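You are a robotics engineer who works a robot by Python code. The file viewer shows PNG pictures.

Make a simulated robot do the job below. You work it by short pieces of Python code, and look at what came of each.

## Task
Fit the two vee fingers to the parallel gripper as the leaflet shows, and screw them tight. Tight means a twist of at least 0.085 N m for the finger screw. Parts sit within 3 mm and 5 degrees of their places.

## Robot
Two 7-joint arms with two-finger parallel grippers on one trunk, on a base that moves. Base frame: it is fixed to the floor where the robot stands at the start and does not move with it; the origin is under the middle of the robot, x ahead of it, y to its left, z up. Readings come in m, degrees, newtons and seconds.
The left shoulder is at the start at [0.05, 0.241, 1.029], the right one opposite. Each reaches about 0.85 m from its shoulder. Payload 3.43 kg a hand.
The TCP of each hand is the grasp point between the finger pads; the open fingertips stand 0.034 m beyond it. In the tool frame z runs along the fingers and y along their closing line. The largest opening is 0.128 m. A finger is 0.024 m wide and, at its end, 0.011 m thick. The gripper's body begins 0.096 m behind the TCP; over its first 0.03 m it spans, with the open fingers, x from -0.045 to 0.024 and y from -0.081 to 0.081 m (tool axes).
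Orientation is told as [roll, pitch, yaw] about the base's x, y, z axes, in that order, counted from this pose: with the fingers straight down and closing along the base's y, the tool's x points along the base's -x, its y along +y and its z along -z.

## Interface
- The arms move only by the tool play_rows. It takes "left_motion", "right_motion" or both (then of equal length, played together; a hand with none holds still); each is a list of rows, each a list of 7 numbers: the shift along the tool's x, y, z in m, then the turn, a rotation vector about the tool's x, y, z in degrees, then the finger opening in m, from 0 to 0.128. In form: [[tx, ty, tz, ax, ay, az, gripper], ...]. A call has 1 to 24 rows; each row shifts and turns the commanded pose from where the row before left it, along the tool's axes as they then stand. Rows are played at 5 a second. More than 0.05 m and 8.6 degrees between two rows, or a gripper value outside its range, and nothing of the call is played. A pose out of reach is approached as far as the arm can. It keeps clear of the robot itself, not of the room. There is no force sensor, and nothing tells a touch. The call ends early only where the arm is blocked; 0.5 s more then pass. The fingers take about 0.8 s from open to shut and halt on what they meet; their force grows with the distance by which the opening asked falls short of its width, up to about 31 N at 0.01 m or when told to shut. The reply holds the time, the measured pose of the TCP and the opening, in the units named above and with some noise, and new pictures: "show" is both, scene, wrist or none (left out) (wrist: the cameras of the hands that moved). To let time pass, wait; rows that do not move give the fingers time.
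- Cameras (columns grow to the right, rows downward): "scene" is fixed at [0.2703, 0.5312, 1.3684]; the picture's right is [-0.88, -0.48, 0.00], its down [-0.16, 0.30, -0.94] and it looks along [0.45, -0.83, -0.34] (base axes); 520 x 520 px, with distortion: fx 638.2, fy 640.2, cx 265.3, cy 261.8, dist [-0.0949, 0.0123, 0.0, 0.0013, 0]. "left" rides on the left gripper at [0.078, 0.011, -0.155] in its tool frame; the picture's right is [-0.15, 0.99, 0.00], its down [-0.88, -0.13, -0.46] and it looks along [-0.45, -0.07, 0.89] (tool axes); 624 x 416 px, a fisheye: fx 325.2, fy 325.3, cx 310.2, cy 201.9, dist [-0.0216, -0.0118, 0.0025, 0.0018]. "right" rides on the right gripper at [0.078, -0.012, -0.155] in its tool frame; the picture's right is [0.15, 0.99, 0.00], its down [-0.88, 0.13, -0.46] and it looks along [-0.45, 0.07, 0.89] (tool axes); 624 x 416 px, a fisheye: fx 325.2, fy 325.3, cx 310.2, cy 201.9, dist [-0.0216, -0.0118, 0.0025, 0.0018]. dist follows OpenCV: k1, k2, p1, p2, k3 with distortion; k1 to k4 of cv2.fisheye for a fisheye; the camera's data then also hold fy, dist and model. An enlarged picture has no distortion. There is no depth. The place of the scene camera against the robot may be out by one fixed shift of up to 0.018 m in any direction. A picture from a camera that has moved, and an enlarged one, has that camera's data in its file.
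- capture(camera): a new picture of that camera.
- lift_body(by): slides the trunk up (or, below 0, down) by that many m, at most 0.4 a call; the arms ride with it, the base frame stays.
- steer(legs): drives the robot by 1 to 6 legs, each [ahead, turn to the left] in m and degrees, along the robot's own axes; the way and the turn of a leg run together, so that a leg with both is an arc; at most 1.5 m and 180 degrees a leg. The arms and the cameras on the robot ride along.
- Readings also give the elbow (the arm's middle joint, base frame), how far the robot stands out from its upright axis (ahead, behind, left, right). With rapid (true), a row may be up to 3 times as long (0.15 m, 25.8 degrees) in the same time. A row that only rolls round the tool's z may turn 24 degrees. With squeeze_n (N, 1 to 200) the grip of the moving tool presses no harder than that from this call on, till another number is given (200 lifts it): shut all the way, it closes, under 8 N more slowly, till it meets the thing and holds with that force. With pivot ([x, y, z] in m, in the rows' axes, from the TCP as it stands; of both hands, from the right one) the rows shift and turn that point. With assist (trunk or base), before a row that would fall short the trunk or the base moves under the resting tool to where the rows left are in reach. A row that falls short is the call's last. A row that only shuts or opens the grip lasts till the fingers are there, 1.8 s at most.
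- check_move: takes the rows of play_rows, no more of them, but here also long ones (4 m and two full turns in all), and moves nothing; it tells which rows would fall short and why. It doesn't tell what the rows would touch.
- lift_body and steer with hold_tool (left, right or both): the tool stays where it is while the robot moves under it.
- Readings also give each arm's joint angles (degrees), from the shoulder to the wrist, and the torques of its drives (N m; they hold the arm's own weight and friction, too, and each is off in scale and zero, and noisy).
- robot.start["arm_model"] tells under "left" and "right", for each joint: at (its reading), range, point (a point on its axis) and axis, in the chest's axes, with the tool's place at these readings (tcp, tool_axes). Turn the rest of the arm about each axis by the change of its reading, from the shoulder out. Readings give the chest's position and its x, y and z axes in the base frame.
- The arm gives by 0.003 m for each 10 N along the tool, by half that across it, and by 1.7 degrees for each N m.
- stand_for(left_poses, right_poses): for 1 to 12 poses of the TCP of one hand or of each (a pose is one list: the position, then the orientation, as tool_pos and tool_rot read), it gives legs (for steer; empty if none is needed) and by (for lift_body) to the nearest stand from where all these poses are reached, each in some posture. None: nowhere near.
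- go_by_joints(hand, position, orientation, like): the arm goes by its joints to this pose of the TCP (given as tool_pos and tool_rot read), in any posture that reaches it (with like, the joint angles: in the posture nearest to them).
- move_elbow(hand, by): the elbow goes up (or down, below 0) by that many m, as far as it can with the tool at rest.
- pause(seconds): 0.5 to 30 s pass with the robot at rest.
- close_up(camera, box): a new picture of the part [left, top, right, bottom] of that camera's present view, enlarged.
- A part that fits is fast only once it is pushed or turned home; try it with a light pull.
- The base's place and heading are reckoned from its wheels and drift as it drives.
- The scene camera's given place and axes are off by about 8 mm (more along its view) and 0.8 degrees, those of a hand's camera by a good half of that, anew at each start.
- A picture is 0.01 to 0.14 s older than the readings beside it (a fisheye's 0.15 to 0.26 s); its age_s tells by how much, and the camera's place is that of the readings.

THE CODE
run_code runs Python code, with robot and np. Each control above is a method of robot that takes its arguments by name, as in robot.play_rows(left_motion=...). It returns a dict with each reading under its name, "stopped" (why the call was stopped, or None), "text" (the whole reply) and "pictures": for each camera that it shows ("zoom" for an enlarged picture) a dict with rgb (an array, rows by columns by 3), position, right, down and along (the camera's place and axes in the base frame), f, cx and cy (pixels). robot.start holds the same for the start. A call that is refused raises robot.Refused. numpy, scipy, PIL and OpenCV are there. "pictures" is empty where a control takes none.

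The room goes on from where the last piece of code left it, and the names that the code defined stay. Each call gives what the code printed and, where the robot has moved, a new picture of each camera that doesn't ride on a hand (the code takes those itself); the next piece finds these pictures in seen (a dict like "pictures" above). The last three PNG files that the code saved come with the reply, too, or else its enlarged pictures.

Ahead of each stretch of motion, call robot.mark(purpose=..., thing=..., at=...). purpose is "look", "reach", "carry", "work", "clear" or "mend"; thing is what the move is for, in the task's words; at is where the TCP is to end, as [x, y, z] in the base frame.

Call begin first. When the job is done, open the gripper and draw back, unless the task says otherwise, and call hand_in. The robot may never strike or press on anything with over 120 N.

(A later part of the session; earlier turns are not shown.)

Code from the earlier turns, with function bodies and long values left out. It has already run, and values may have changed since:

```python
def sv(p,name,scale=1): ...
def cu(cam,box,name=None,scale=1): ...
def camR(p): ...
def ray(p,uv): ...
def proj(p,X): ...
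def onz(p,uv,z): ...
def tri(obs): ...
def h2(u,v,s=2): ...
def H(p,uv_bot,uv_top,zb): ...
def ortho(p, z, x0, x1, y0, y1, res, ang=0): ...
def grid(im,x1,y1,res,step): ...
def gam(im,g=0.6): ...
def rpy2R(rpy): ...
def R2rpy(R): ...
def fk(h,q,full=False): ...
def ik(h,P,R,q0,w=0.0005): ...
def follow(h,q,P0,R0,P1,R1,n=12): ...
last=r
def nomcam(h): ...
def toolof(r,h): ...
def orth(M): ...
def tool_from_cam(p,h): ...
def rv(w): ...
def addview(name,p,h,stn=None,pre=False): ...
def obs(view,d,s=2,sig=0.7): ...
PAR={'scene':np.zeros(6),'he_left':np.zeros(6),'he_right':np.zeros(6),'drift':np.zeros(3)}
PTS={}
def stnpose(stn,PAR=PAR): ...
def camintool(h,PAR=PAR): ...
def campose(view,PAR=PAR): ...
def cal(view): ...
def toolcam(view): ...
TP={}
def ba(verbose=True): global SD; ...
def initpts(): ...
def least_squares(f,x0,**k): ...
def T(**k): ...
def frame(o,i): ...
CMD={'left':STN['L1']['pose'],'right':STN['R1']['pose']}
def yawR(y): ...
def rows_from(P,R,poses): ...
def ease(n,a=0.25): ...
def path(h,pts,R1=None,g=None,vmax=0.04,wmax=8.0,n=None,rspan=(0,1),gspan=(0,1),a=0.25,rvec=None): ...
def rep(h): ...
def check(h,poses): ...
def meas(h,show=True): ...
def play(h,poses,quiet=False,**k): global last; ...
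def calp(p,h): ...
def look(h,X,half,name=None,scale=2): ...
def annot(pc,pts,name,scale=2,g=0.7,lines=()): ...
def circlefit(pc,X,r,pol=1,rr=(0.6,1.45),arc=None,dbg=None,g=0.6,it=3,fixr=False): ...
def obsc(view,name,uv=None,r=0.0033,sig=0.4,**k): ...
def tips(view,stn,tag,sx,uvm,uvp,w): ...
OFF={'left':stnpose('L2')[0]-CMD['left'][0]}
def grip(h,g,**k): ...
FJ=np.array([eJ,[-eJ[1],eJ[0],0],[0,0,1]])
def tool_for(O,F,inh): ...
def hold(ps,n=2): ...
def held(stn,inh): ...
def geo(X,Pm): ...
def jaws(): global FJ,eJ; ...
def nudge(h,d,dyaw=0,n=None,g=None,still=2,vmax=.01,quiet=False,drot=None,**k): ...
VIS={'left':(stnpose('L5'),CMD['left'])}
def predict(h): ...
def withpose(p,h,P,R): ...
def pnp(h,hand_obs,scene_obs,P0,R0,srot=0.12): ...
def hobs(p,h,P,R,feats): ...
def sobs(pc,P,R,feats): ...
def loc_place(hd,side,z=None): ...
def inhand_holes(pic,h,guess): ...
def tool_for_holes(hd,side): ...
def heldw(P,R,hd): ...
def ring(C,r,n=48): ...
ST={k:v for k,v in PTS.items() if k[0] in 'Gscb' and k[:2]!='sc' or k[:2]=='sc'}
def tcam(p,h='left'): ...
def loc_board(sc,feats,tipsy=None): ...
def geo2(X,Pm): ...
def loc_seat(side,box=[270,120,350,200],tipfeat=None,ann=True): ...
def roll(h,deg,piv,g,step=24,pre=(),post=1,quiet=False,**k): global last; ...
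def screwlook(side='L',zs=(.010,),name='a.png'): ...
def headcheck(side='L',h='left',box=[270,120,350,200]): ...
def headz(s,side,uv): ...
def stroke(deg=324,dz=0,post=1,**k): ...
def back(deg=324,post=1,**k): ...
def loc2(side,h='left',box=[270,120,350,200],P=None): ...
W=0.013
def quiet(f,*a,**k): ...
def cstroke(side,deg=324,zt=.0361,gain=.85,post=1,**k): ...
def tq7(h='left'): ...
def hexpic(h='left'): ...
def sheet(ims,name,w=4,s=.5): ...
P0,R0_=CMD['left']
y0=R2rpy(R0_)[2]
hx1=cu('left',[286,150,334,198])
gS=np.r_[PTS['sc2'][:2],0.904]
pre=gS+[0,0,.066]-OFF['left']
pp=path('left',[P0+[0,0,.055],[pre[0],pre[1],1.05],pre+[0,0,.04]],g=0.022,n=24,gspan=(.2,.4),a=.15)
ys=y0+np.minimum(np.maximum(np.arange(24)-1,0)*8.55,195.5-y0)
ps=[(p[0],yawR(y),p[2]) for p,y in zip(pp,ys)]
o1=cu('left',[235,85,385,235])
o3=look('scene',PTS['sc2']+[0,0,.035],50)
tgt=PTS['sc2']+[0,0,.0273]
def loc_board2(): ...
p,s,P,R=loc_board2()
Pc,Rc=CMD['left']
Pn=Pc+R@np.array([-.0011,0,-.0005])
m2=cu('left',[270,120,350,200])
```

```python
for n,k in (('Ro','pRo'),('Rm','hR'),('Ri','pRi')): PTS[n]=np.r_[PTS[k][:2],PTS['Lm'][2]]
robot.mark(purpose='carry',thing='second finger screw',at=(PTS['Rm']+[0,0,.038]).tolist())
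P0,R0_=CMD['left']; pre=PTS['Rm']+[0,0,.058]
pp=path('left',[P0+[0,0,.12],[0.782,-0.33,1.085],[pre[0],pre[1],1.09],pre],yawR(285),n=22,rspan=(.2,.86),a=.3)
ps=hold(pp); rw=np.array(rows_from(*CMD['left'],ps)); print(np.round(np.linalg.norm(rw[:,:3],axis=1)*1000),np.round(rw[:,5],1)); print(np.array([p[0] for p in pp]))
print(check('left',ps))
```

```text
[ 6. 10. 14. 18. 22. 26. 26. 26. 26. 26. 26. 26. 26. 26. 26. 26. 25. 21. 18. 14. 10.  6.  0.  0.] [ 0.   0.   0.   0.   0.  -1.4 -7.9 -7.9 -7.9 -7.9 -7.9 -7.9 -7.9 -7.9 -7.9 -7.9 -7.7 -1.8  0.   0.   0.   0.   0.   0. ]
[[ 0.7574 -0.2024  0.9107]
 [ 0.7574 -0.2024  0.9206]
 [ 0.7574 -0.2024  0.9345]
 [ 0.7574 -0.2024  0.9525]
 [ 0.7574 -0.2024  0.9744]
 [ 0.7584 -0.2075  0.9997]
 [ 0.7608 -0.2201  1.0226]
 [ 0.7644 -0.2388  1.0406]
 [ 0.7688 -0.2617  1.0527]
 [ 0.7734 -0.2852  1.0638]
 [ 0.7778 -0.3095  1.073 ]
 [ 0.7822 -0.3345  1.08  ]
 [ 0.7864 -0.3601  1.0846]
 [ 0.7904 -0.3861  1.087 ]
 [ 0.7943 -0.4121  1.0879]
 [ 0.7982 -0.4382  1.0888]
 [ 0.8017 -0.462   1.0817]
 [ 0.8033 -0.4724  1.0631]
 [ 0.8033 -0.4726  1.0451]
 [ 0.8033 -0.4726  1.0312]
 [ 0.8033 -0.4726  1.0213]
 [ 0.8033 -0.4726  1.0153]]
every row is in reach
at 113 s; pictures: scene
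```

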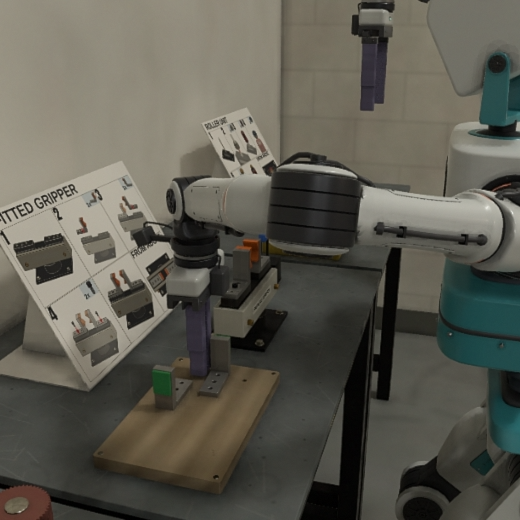

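```python
play('left',ps)
p,P,R=meas('left')
FR={k:PTS[k] for k in ('Ro','Rm','Ri')}
q1=cu('left',[270,125,350,205]); addview('q1',q1,'left','L12'); annot(cal('q1'),FR,'a.png',g=.5,lines=[ring(P+R@[0.0002,0,.027],.0048),ring(P+R@[0.0002,0,.0441],.003)])
q2=cu('left',[215,30,405,260]); addview('q2',q2,'left','L12'); annot(cal('q2'),{k:PTS[k] for k in ('Lo','Lm','Li','Ro','Rm','b1','b2')},'b.png')
q3=look('right',PTS['Rm']+[0,0,.005],40); addview('q3',q3,'right','R4'); annot(cal('q3'),{**FR,'t':P+R@[0.0002,0,.0457]},'c.png',g=.5)
```

```text
left t 117.8 pos [0.8031, -0.4739, 1.016] rot [0.1, 0.0, -75.2] w 0.0086 q [124.1, 2.5, -115.8, 75.5, -50.4, 79.2, 155.5] tq [9.75, 2.78, 6.86, -2.72, 0.07, -0.07, -0.04] chest [0.3372, -0.5415, 1.1276]
left cam-derived [ 0.804  -0.4718  1.0153] [  0.14   0.1  -75.22] minus cmd mm [0.67 0.83 0.02] deg [ 0.13 -0.11 -0.22]
at 118 s; pictures: scene, a.png, b.png, c.png
```

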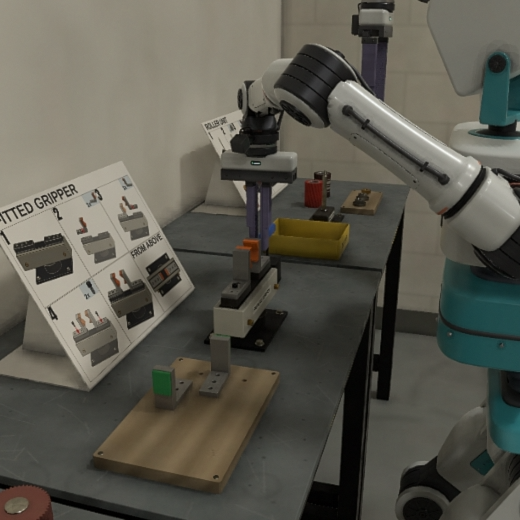

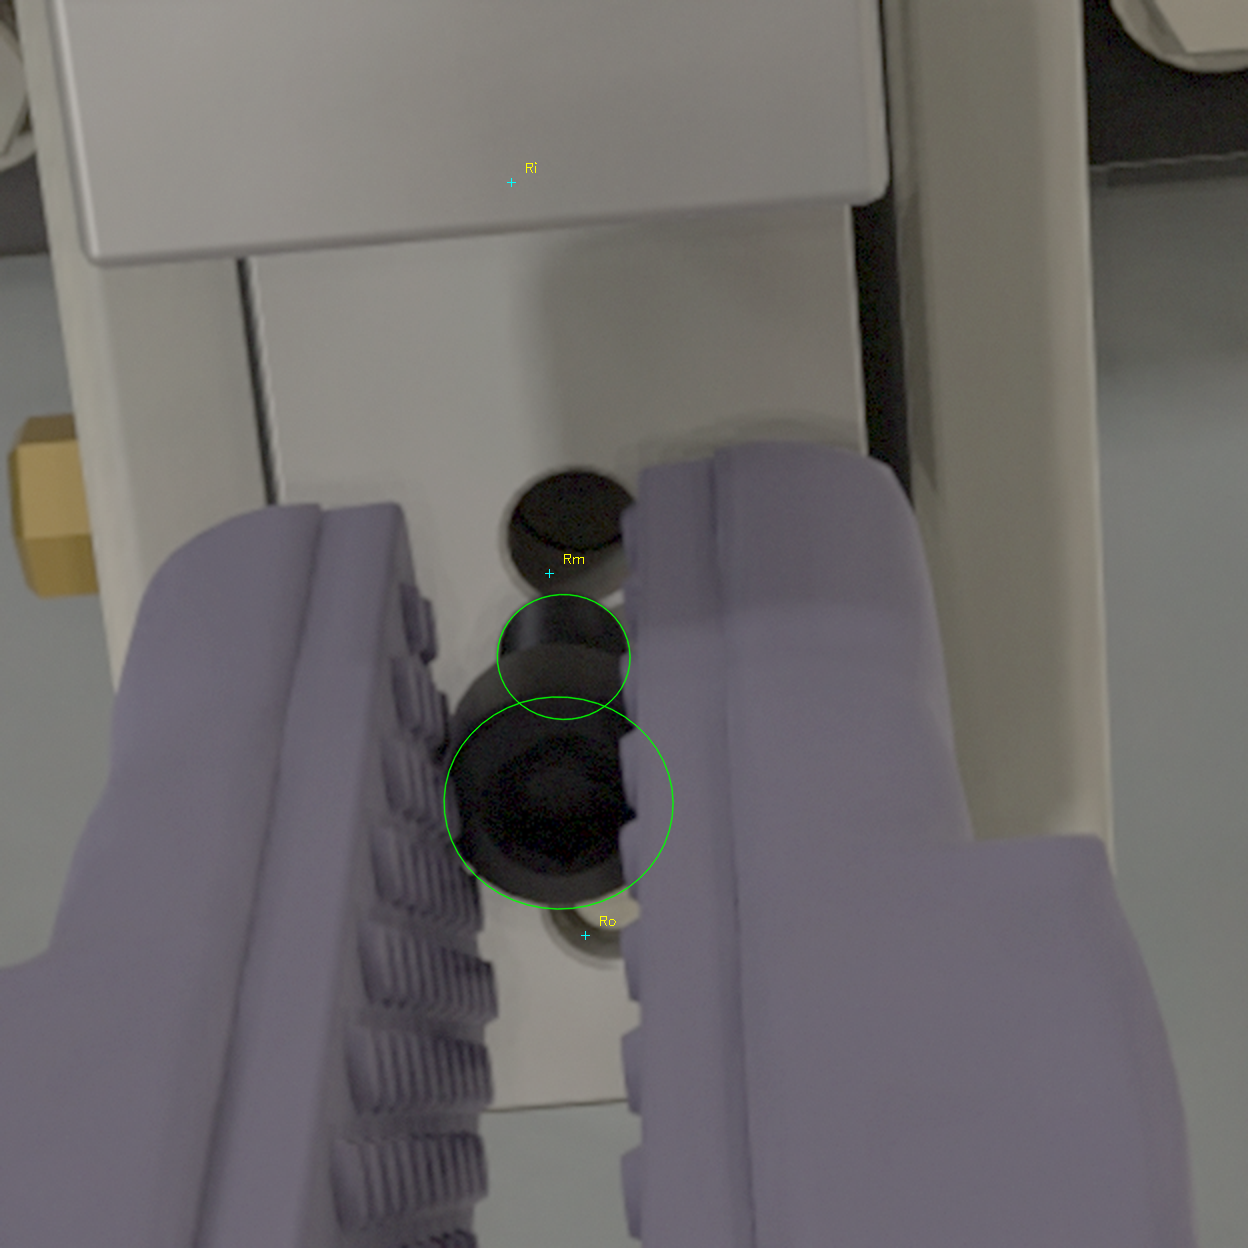

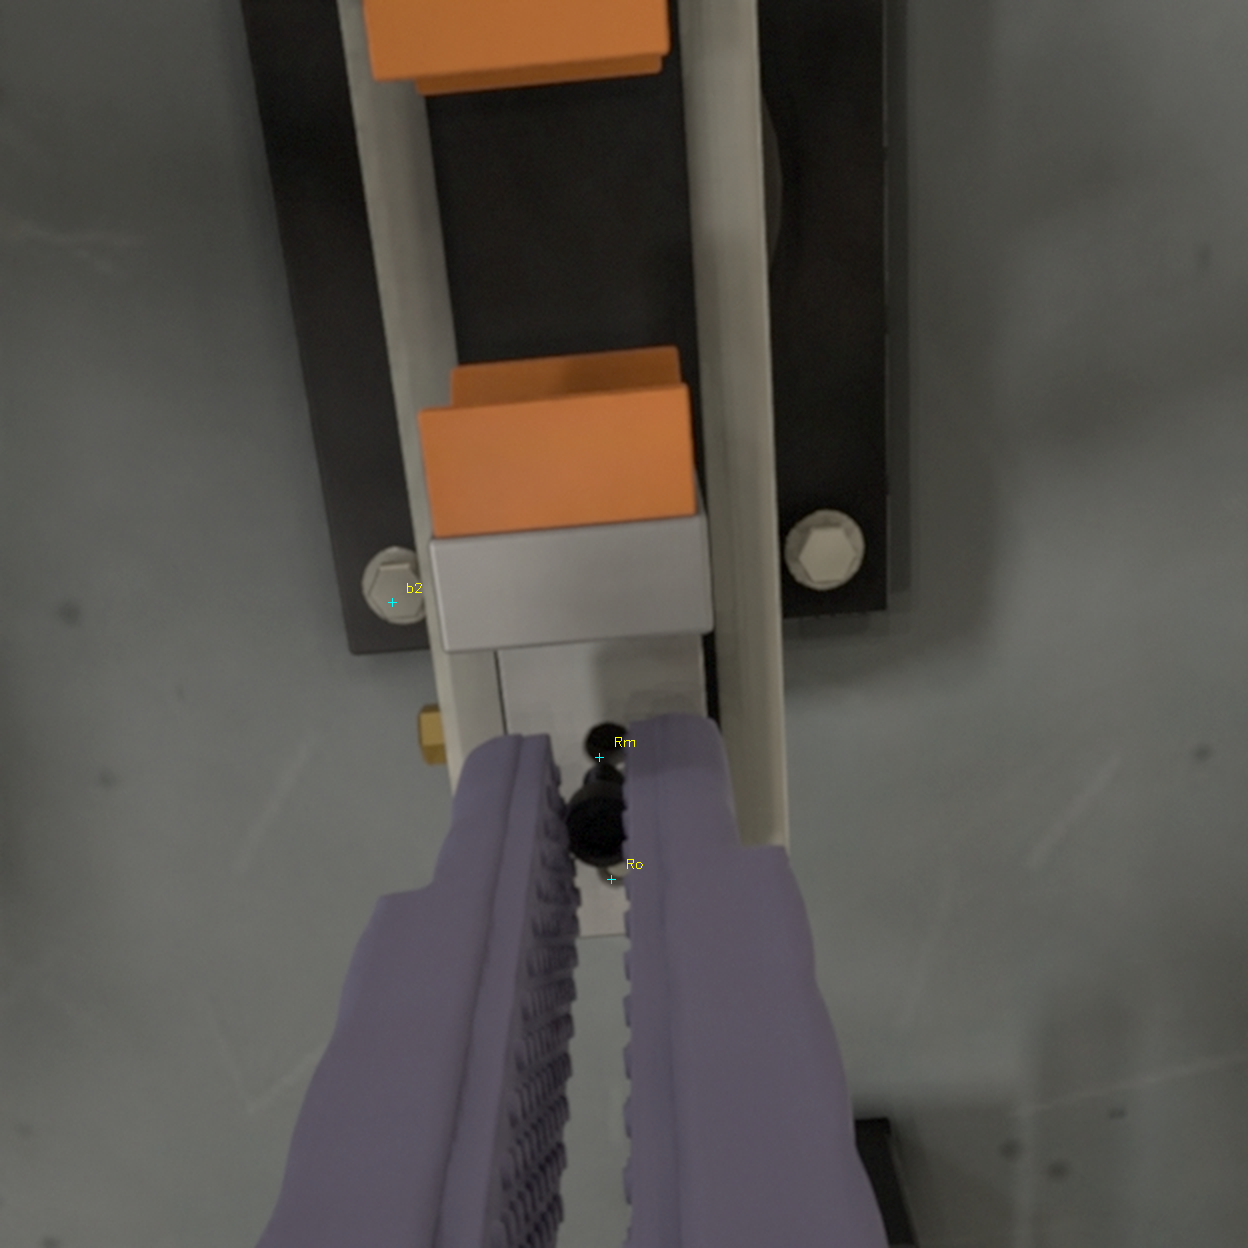

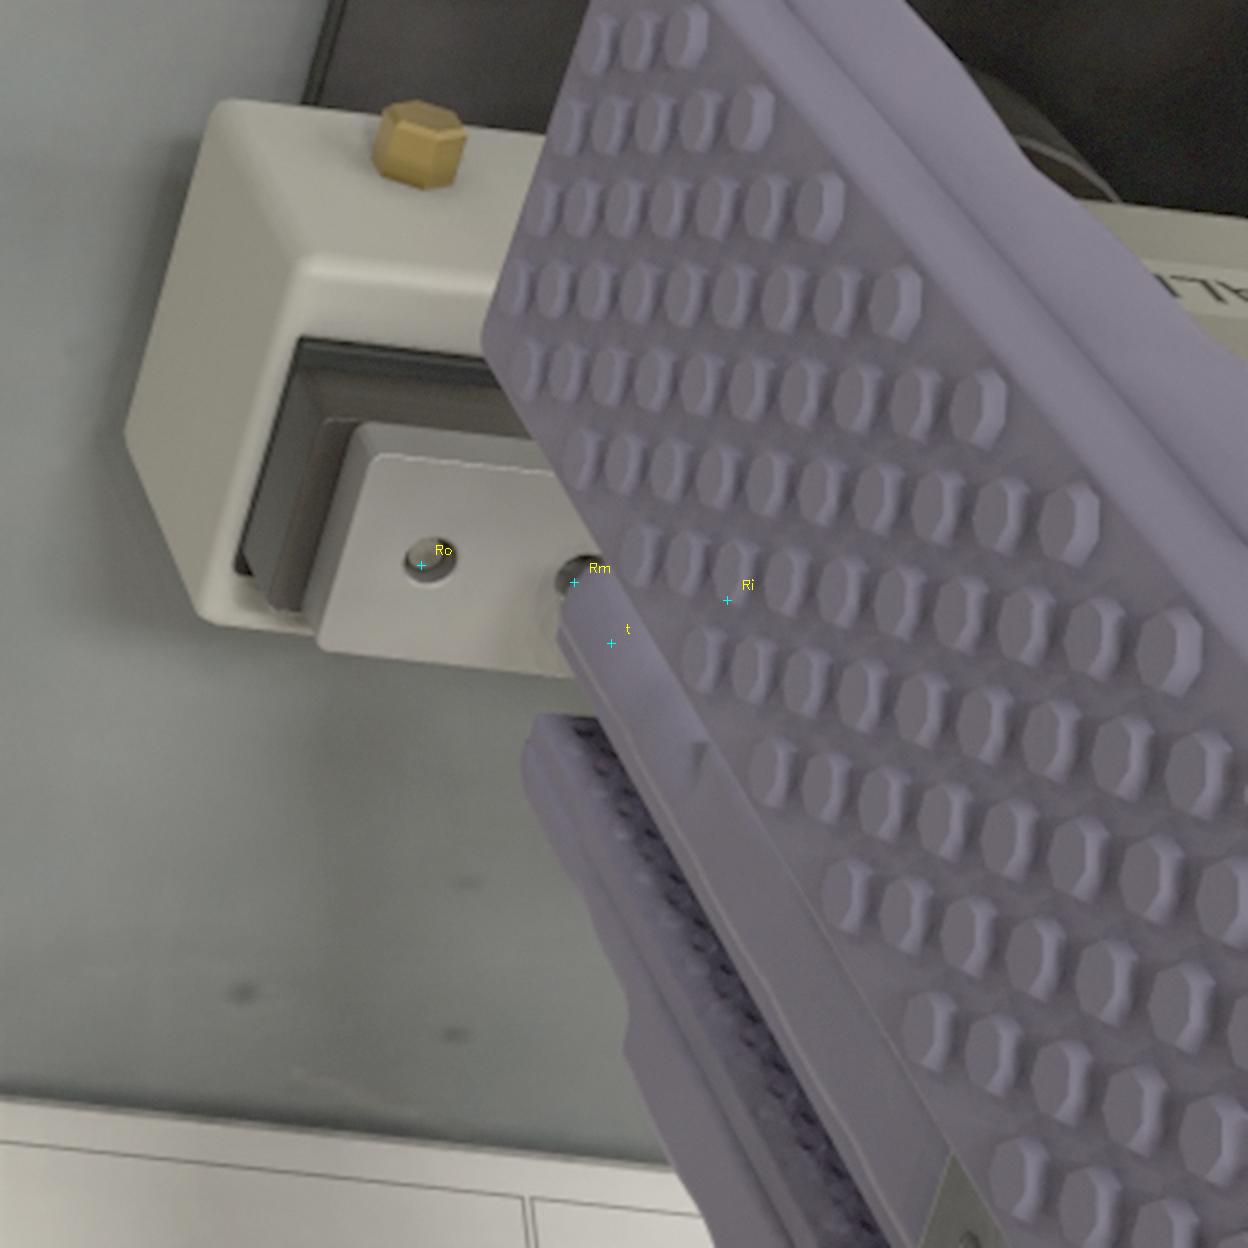

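```python
q4=look('scene',PTS['Rm']+[0,0,.04],36); addview('q4',q4,'scene')
P10,R10=stnpose('L10')
def toolpt(view,stn,uv,axis,val):
    P,R=stnpose(stn); o,d=ray(cal(view),h2(*uv)); o=R.T@(o-P); d=R.T@d; return o+d*(val-o[axis])/d[axis]
stepA=toolpt('n3','L10',(308,102),0,.0108); stepB=toolpt('n3','L10',(651,131),0,.0108); tipB=toolpt('n3','L10',(529,494),0,.0118); print(stepA,stepB,tipB)
Y,r,e=circlefit(cal('q1'),onz(cal('q1'),h2(576,536),PTS['Rm'][2]),.0033,rr=(.8,1.25)); print(r,e,proj(cal('q1'),Y)*2+.5)
ho=[(q1,PTS['Rm'],proj(cal('q1'),Y)[0]),(q2,PTS['b2'],np.array(h2(397,590)))]
P,R=pnp('left',ho,[],*stnpose('L12')); print(P,R.T@(PTS['Rm']-P)*1000)
annot(cal('q4'),{'A':P+R@stepA,'B':P+R@stepB,'t':P+R@tipB,'Ro':PTS['Ro']},'a.png',g=.55)
```

```text
[ 0.0108  0.0206 -0.01  ] [ 0.0108 -0.02   -0.0106] [ 0.0118 -0.0054  0.0342]
0.0033177959219720067 0.023039674006982036 [[576.3951 536.8527]]
pnp [-1.01 -2.44 -1.66 -0.13  0.04  0.05] res [ 0.1 -0.2 -0.2  0.8]
[ 0.803  -0.4742  1.0137] [ 1.4865  0.6709 56.3534]
at 118 s; pictures: a.png
```

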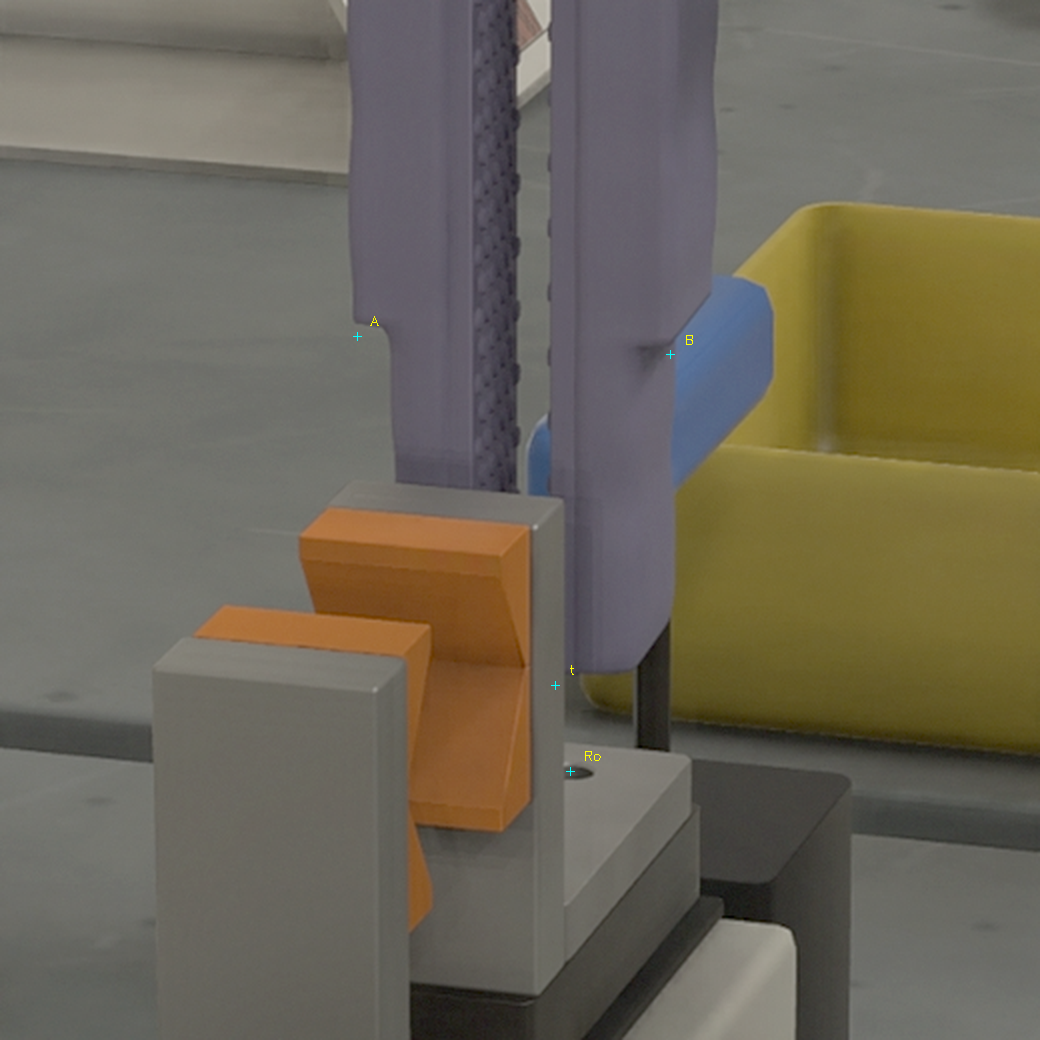

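```python
so=[(cal('q4'),stepA,np.array(h2(355,321))),(cal('q4'),stepB,np.array(h2(669,343)))]
P,R=pnp('left',ho[:1],so,*stnpose('L12')); print(P,R2rpy(R),'hole in tool',R.T@(PTS['Rm']-P)*1000); VIS['left']=((P,R),CMD['left'])
tp=np.array([0.0002,0,.0441]); err=P+R@tp-PTS['Rm']; print('taper vs hole',FJ@err*1000,'vis-cmd',(P-CMD['left'][0])*1000)
```

```text
pnp [-1.13 -1.88  0.2  -0.02 -0.03 -0.03] res [-0.2  0.1  0.6  1.5  0.  -1.7]
[ 0.8029 -0.4737  1.0155] [  0.165    0.0692 -75.2551] hole in tool [ 0.8244  0.5474 58.2242]
taper vs hole [ 0.6724 -0.5525 14.1218] vis-cmd [-0.4638 -1.0473  0.2214]
at 118 s; pictures: none, as the robot has not moved
```

```python
Pc,Rc=CMD['left']; lat=-np.r_[err[:2],0]*.9
ps=[(Pc+lat*f+[0,0,-z/1000],Rc,0.0) for f,z in [(.7,3),(1,7),(1,10),(1,12.5),(1,15),(1,17)]]
play('left',hold(ps,1))
p=cu('left',[270,125,350,205]); P,R=predict('left')
annot(withpose(p,'left',P,R),{},'a.png',g=.5,lines=[ring(P+R@[0.0002,0,.027],.0048),ring(PTS['Rm'],.0033),ring(PTS['Ro'],.0032)])
s=calp(look('scene',PTS['Rm']+[0,0,.04],36),'scene'); annot(s,{'A':P+R@stepA,'B':P+R@stepB,'t':P+R@tipB},'b.png',g=.55)
```

```text
left t 119.3 pos [0.8043, -0.4726, 0.9987] rot [0.1, 0.0, -75.1] w 0.0086 q [122.8, 2.5, -116.7, 76.6, -51.5, 77.2, 156.0] tq [9.34, 1.53, 6.9, -2.8, 0.04, -0.08, -0.03] chest [0.3372, -0.5414, 1.1276]
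at 119 s; pictures: scene, a.png, b.png
```

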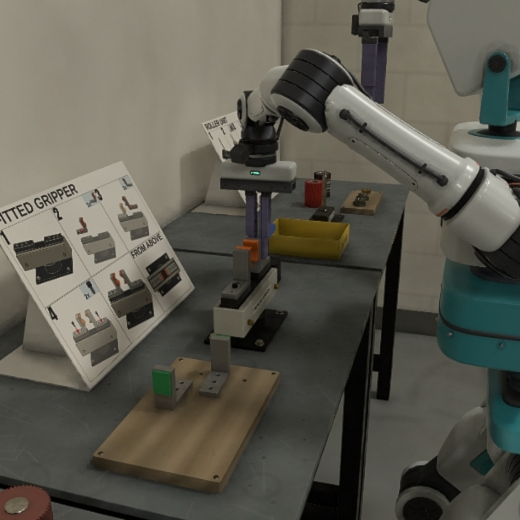

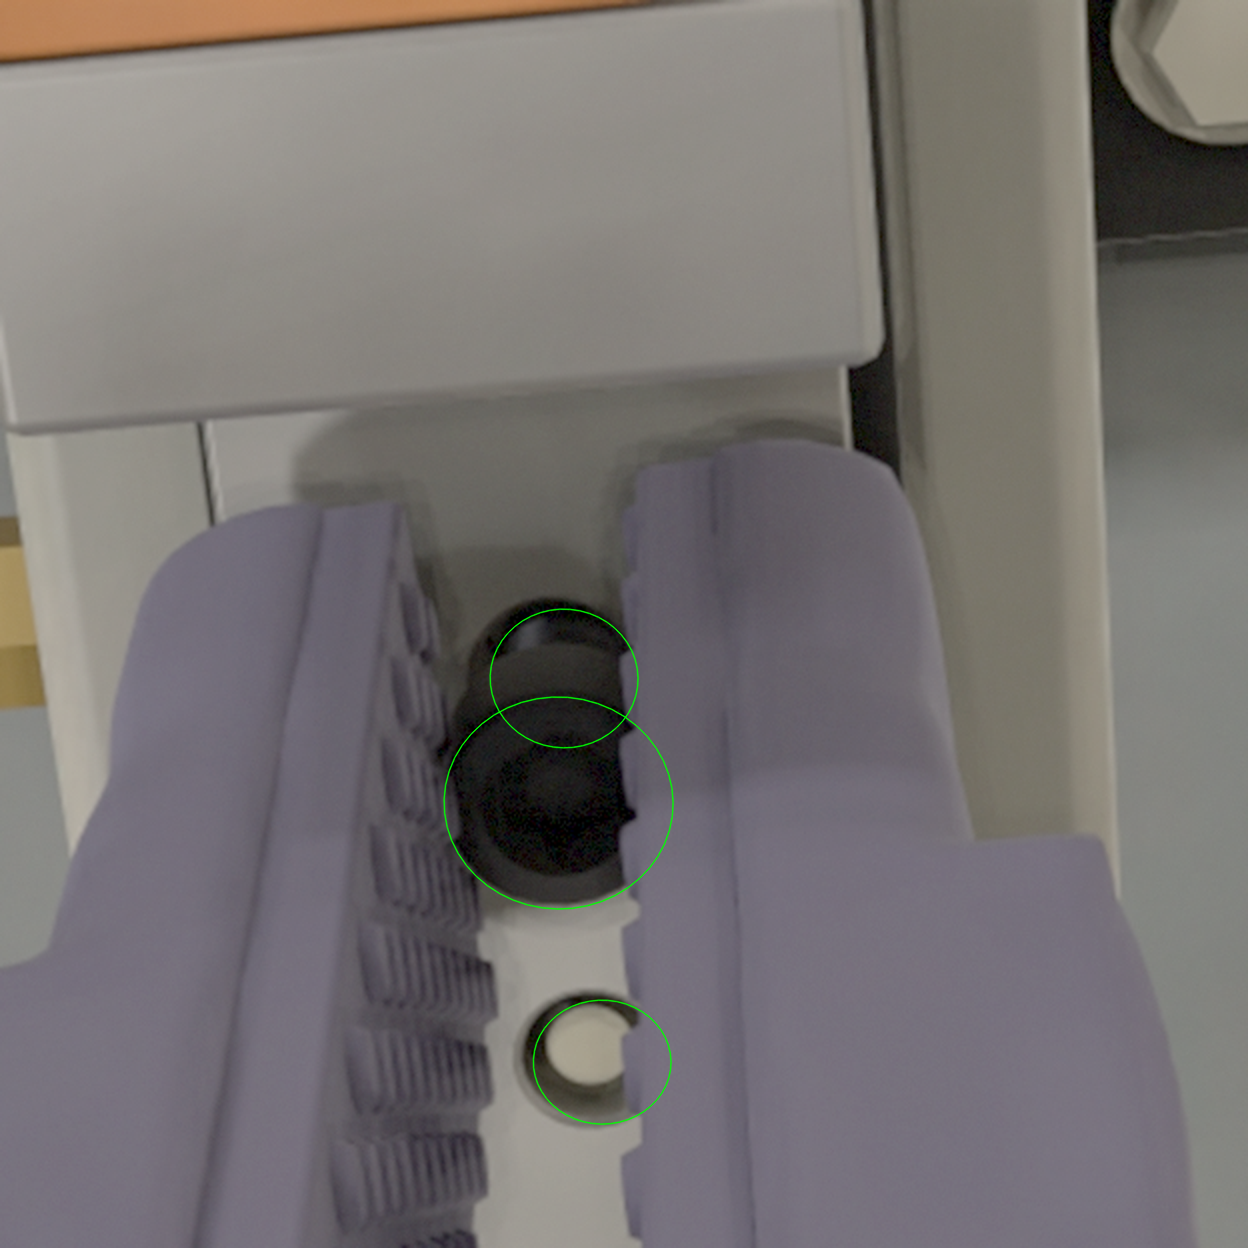

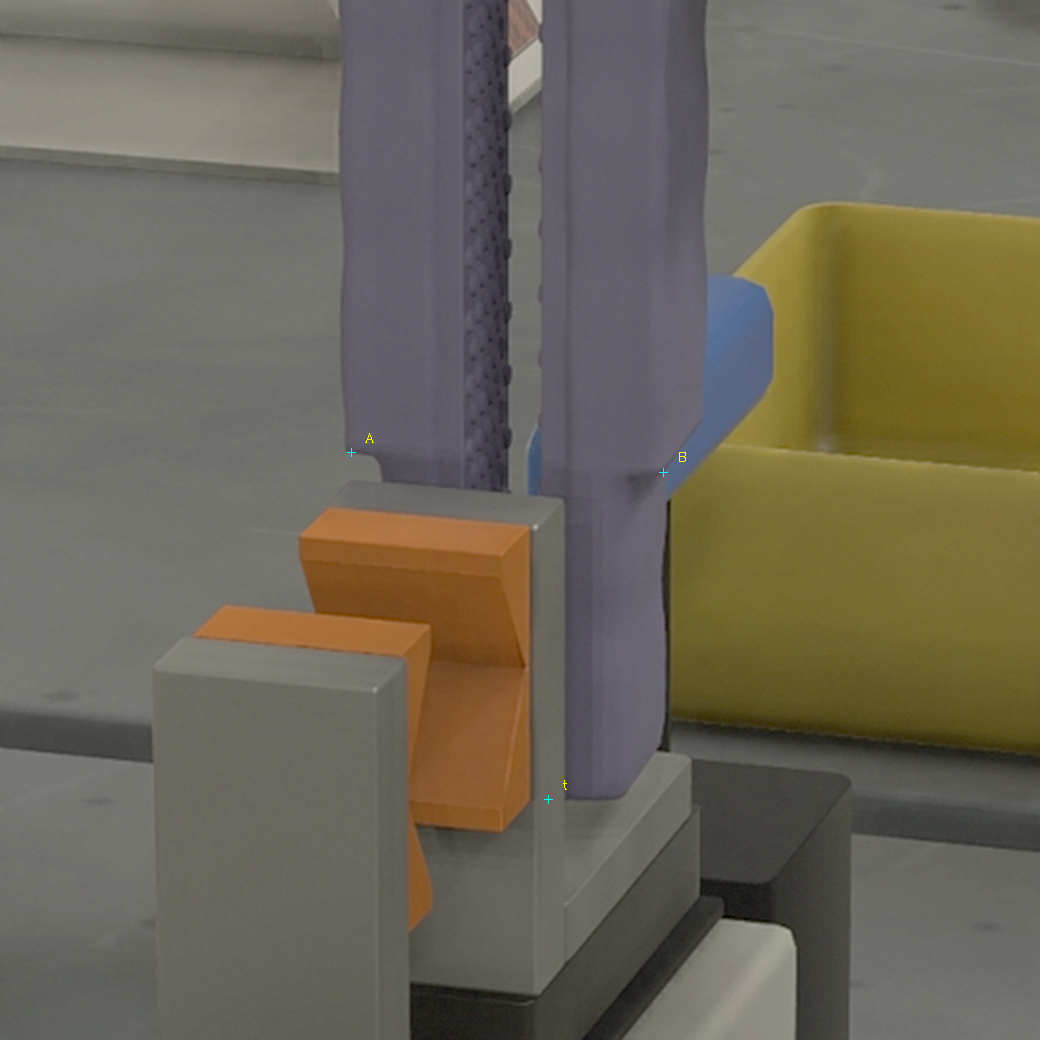

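```python
allow=[b for a,b in last.items() if 'left joints allow' in a][0]; print(allow)
robot.mark(purpose='work',thing='second finger screw',at=(CMD['left'][0]-[0,0,.004]).tolist())
pre=[[.0003,-.0004,.002,0,0,0,0],[0,0,.002,0,0,0,0],[0,0,.0013,0,0,0,0],[0,0,0,0,0,0,0]]
roll('left',min(318,allow[0]-10),[0,0,0],0.0,pre=pre,post=2)
p=cu('left',[270,125,350,205]); P,R=predict('left'); meas('left')
annot(tcam(p),{},'a.png',g=.45,lines=[ring(np.array([0.0002,0,.027]),.0048)])
s=calp(look('scene',PTS['Rm']+[0,0,.04],36),'scene'); annot(s,{},'b.png',g=.55)
pr=look('right',PTS['Rm']+[0,0,.005],30); sv(gam(pr['rgb'],.5),'c.png',1.5)
```

```text
[330.0, -30.0]
left t 123.7 pos [0.8029, -0.4724, 0.9942] rot [0.1, -0.2, -33.0] w 0.0085 q [102.1, 7.0, -87.4, 76.8, -79.3, 96.6, -152.7] tq [9.12, 0.48, 8.06, -0.44, 0.07, -0.05, -0.02] chest [0.339, -0.5435, 1.1267]
    [[20.0, -350.0]] cmd [ 0.8032 -0.4717  0.993 ] [  0.   0. -33.]
left cam-derived [ 0.8038 -0.4724  0.9959] [  0.15  -0.07 -32.94] minus cmd mm [ 0.62 -0.72  2.84] deg [ 0.09 -0.14  0.06]
at 124 s; pictures: scene, a.png, b.png, c.png
```

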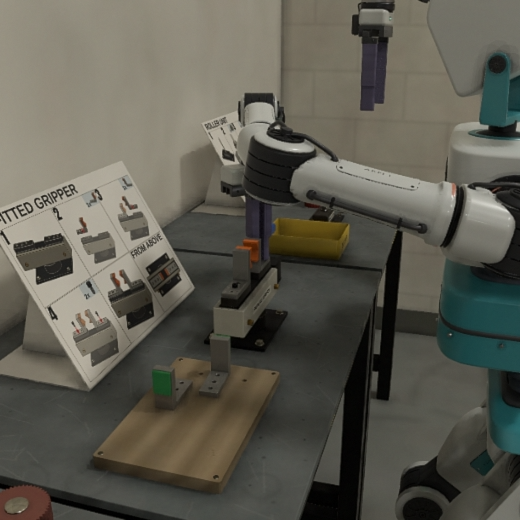

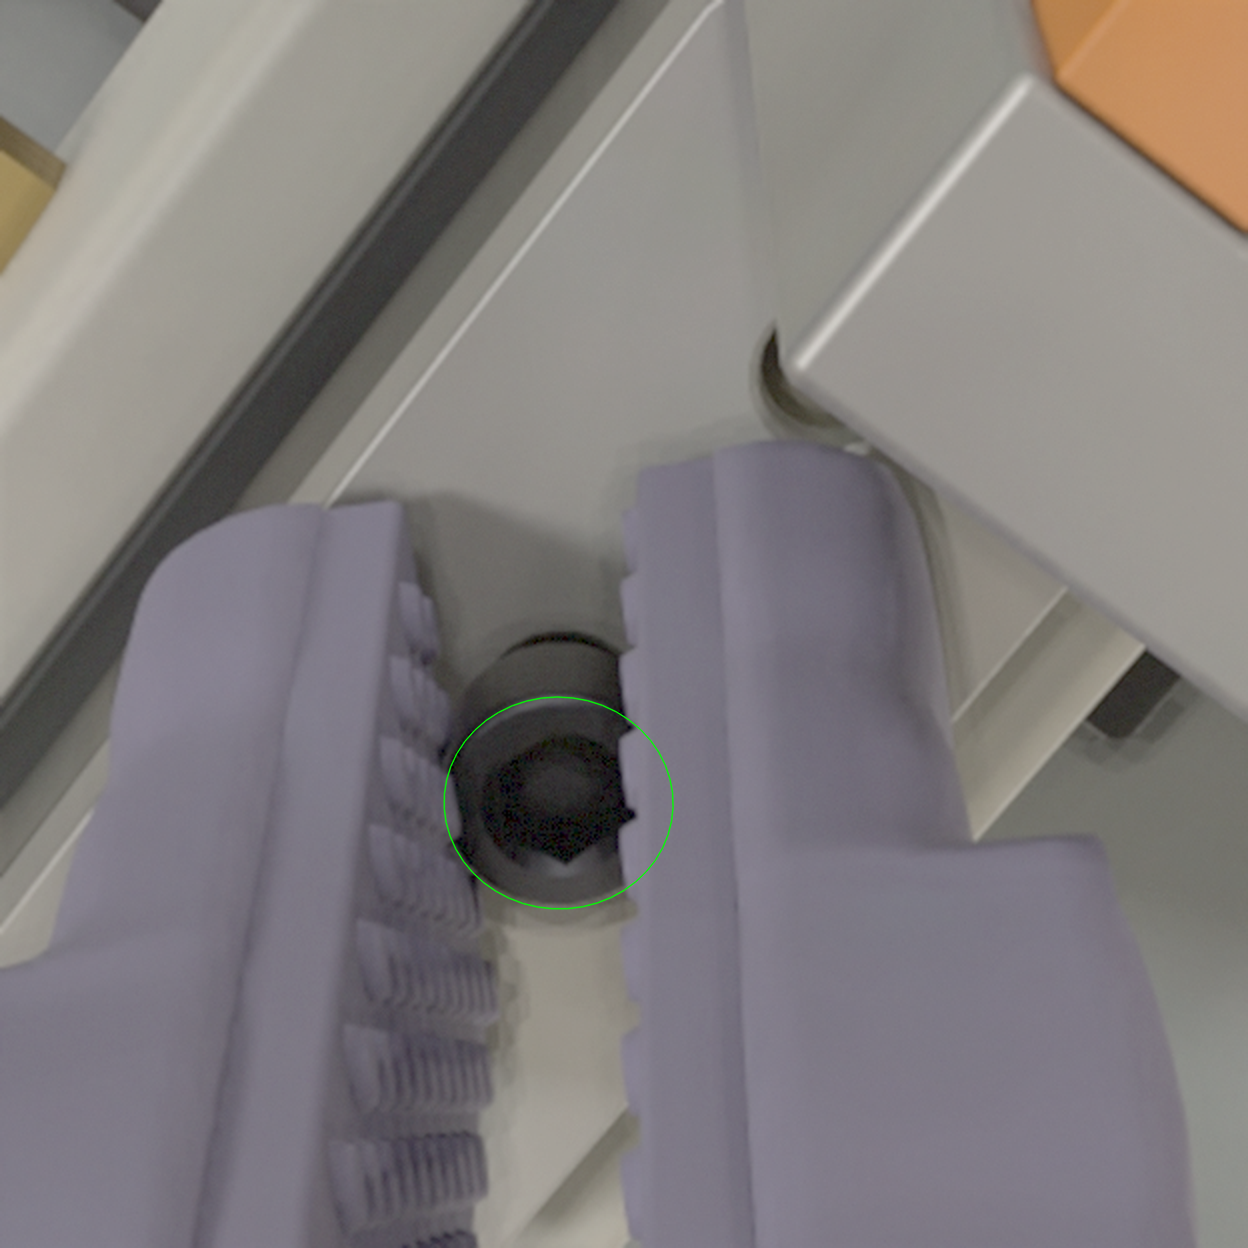

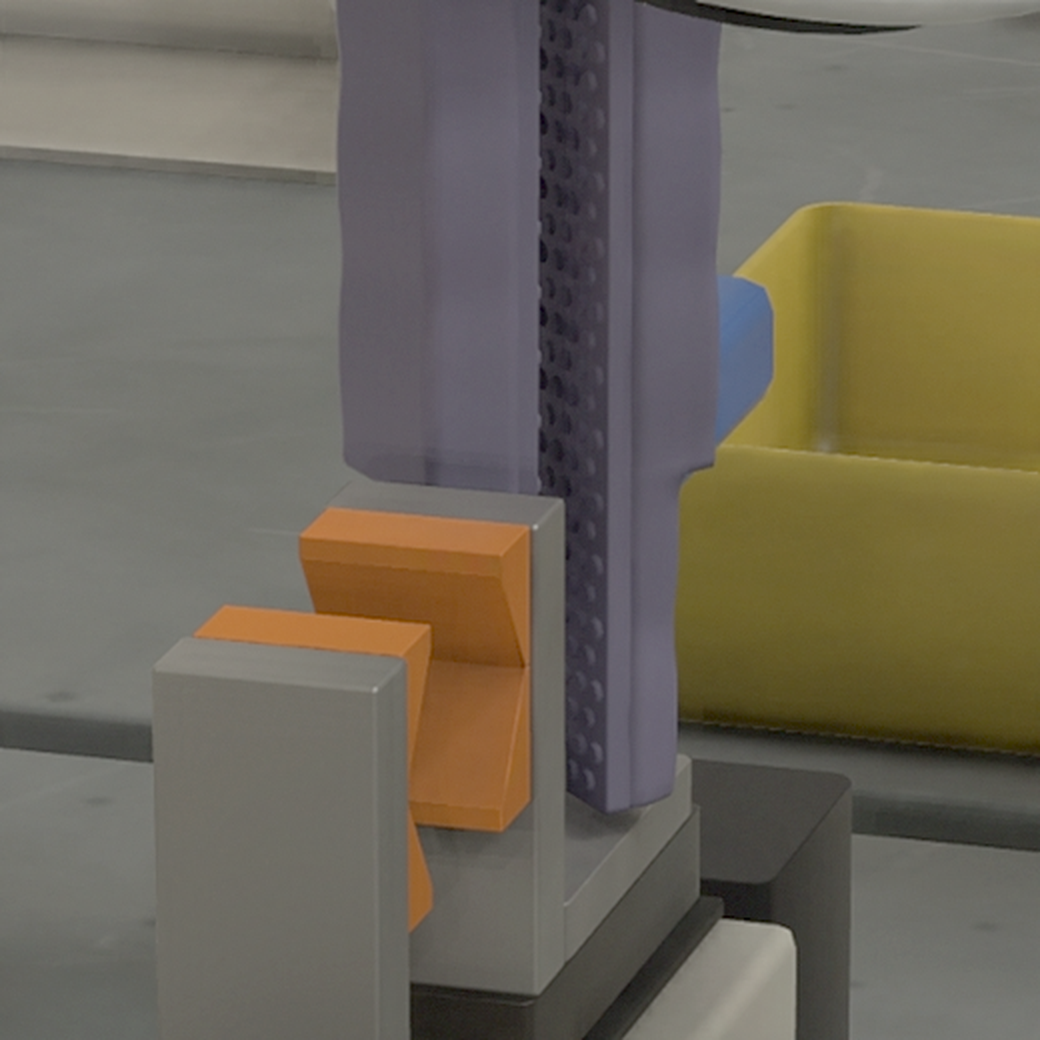

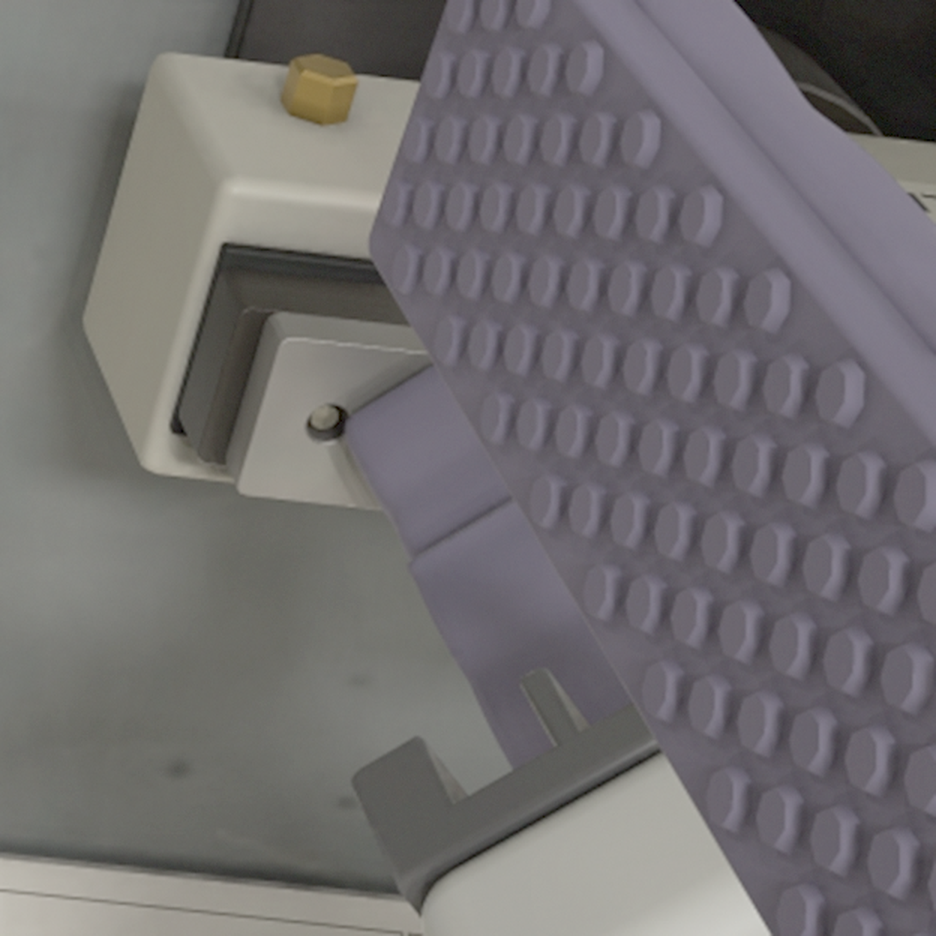

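```python
roll('left',-324,[0,0,0],W,pre=[[0,0,0,0,0,0,W],[0,0,-.0003,0,0,0,W]],post=2)
p=cu('left',[270,125,350,205]); P,R=predict('left'); R=tool_from_cam(p,'left')[1]
ho=hobs(p,'left',P,R,[(PTS['Ro'],.0032,dict(rr=(.6,1.4)))]); P,R=pnp('left',ho,[],P,R)
annot(withpose(p,'left',P,R),{},'a.png',g=.45,lines=[ring(PTS['Rm']+[0,0,.0098],.0048),ring(PTS['Ro'],.0032)])
s=calp(look('scene',PTS['Rm']+[0,0,.025],30),'scene'); dw=np.array([0,(last['left_gripper_width']-.0083)/2,0])
annot(s,{'A':P+R@(stepA+dw),'B':P+R@(stepB-dw),'t':P+R@(tipB-dw)},'b.png',g=.55); print(R.T@(PTS['Rm']-P)*1000)
```

```text
left t 128.3 pos [0.8029, -0.4721, 0.994] rot [0.0, 0.0, -68.8] w 0.0133 q [123.0, 2.4, -117.4, 76.9, -51.1, 76.5, 162.2] tq [9.93, 2.25, 6.97, -2.68, 0.12, -0.07, 0.03] chest [0.3391, -0.5435, 1.1265]
    [[340.0, -30.0]] cmd [ 0.8032 -0.4717  0.9933] [  0.   0. -69.]
  feat d 6.34 e 0.02 shift [-0.67  0.31]
pnp [ 0.65 -0.22  0.17 -0.   -0.    0.  ] res [0. 0.]
[ 0.4551 -0.0503 36.3931]
at 128 s; pictures: scene, a.png, b.png
```

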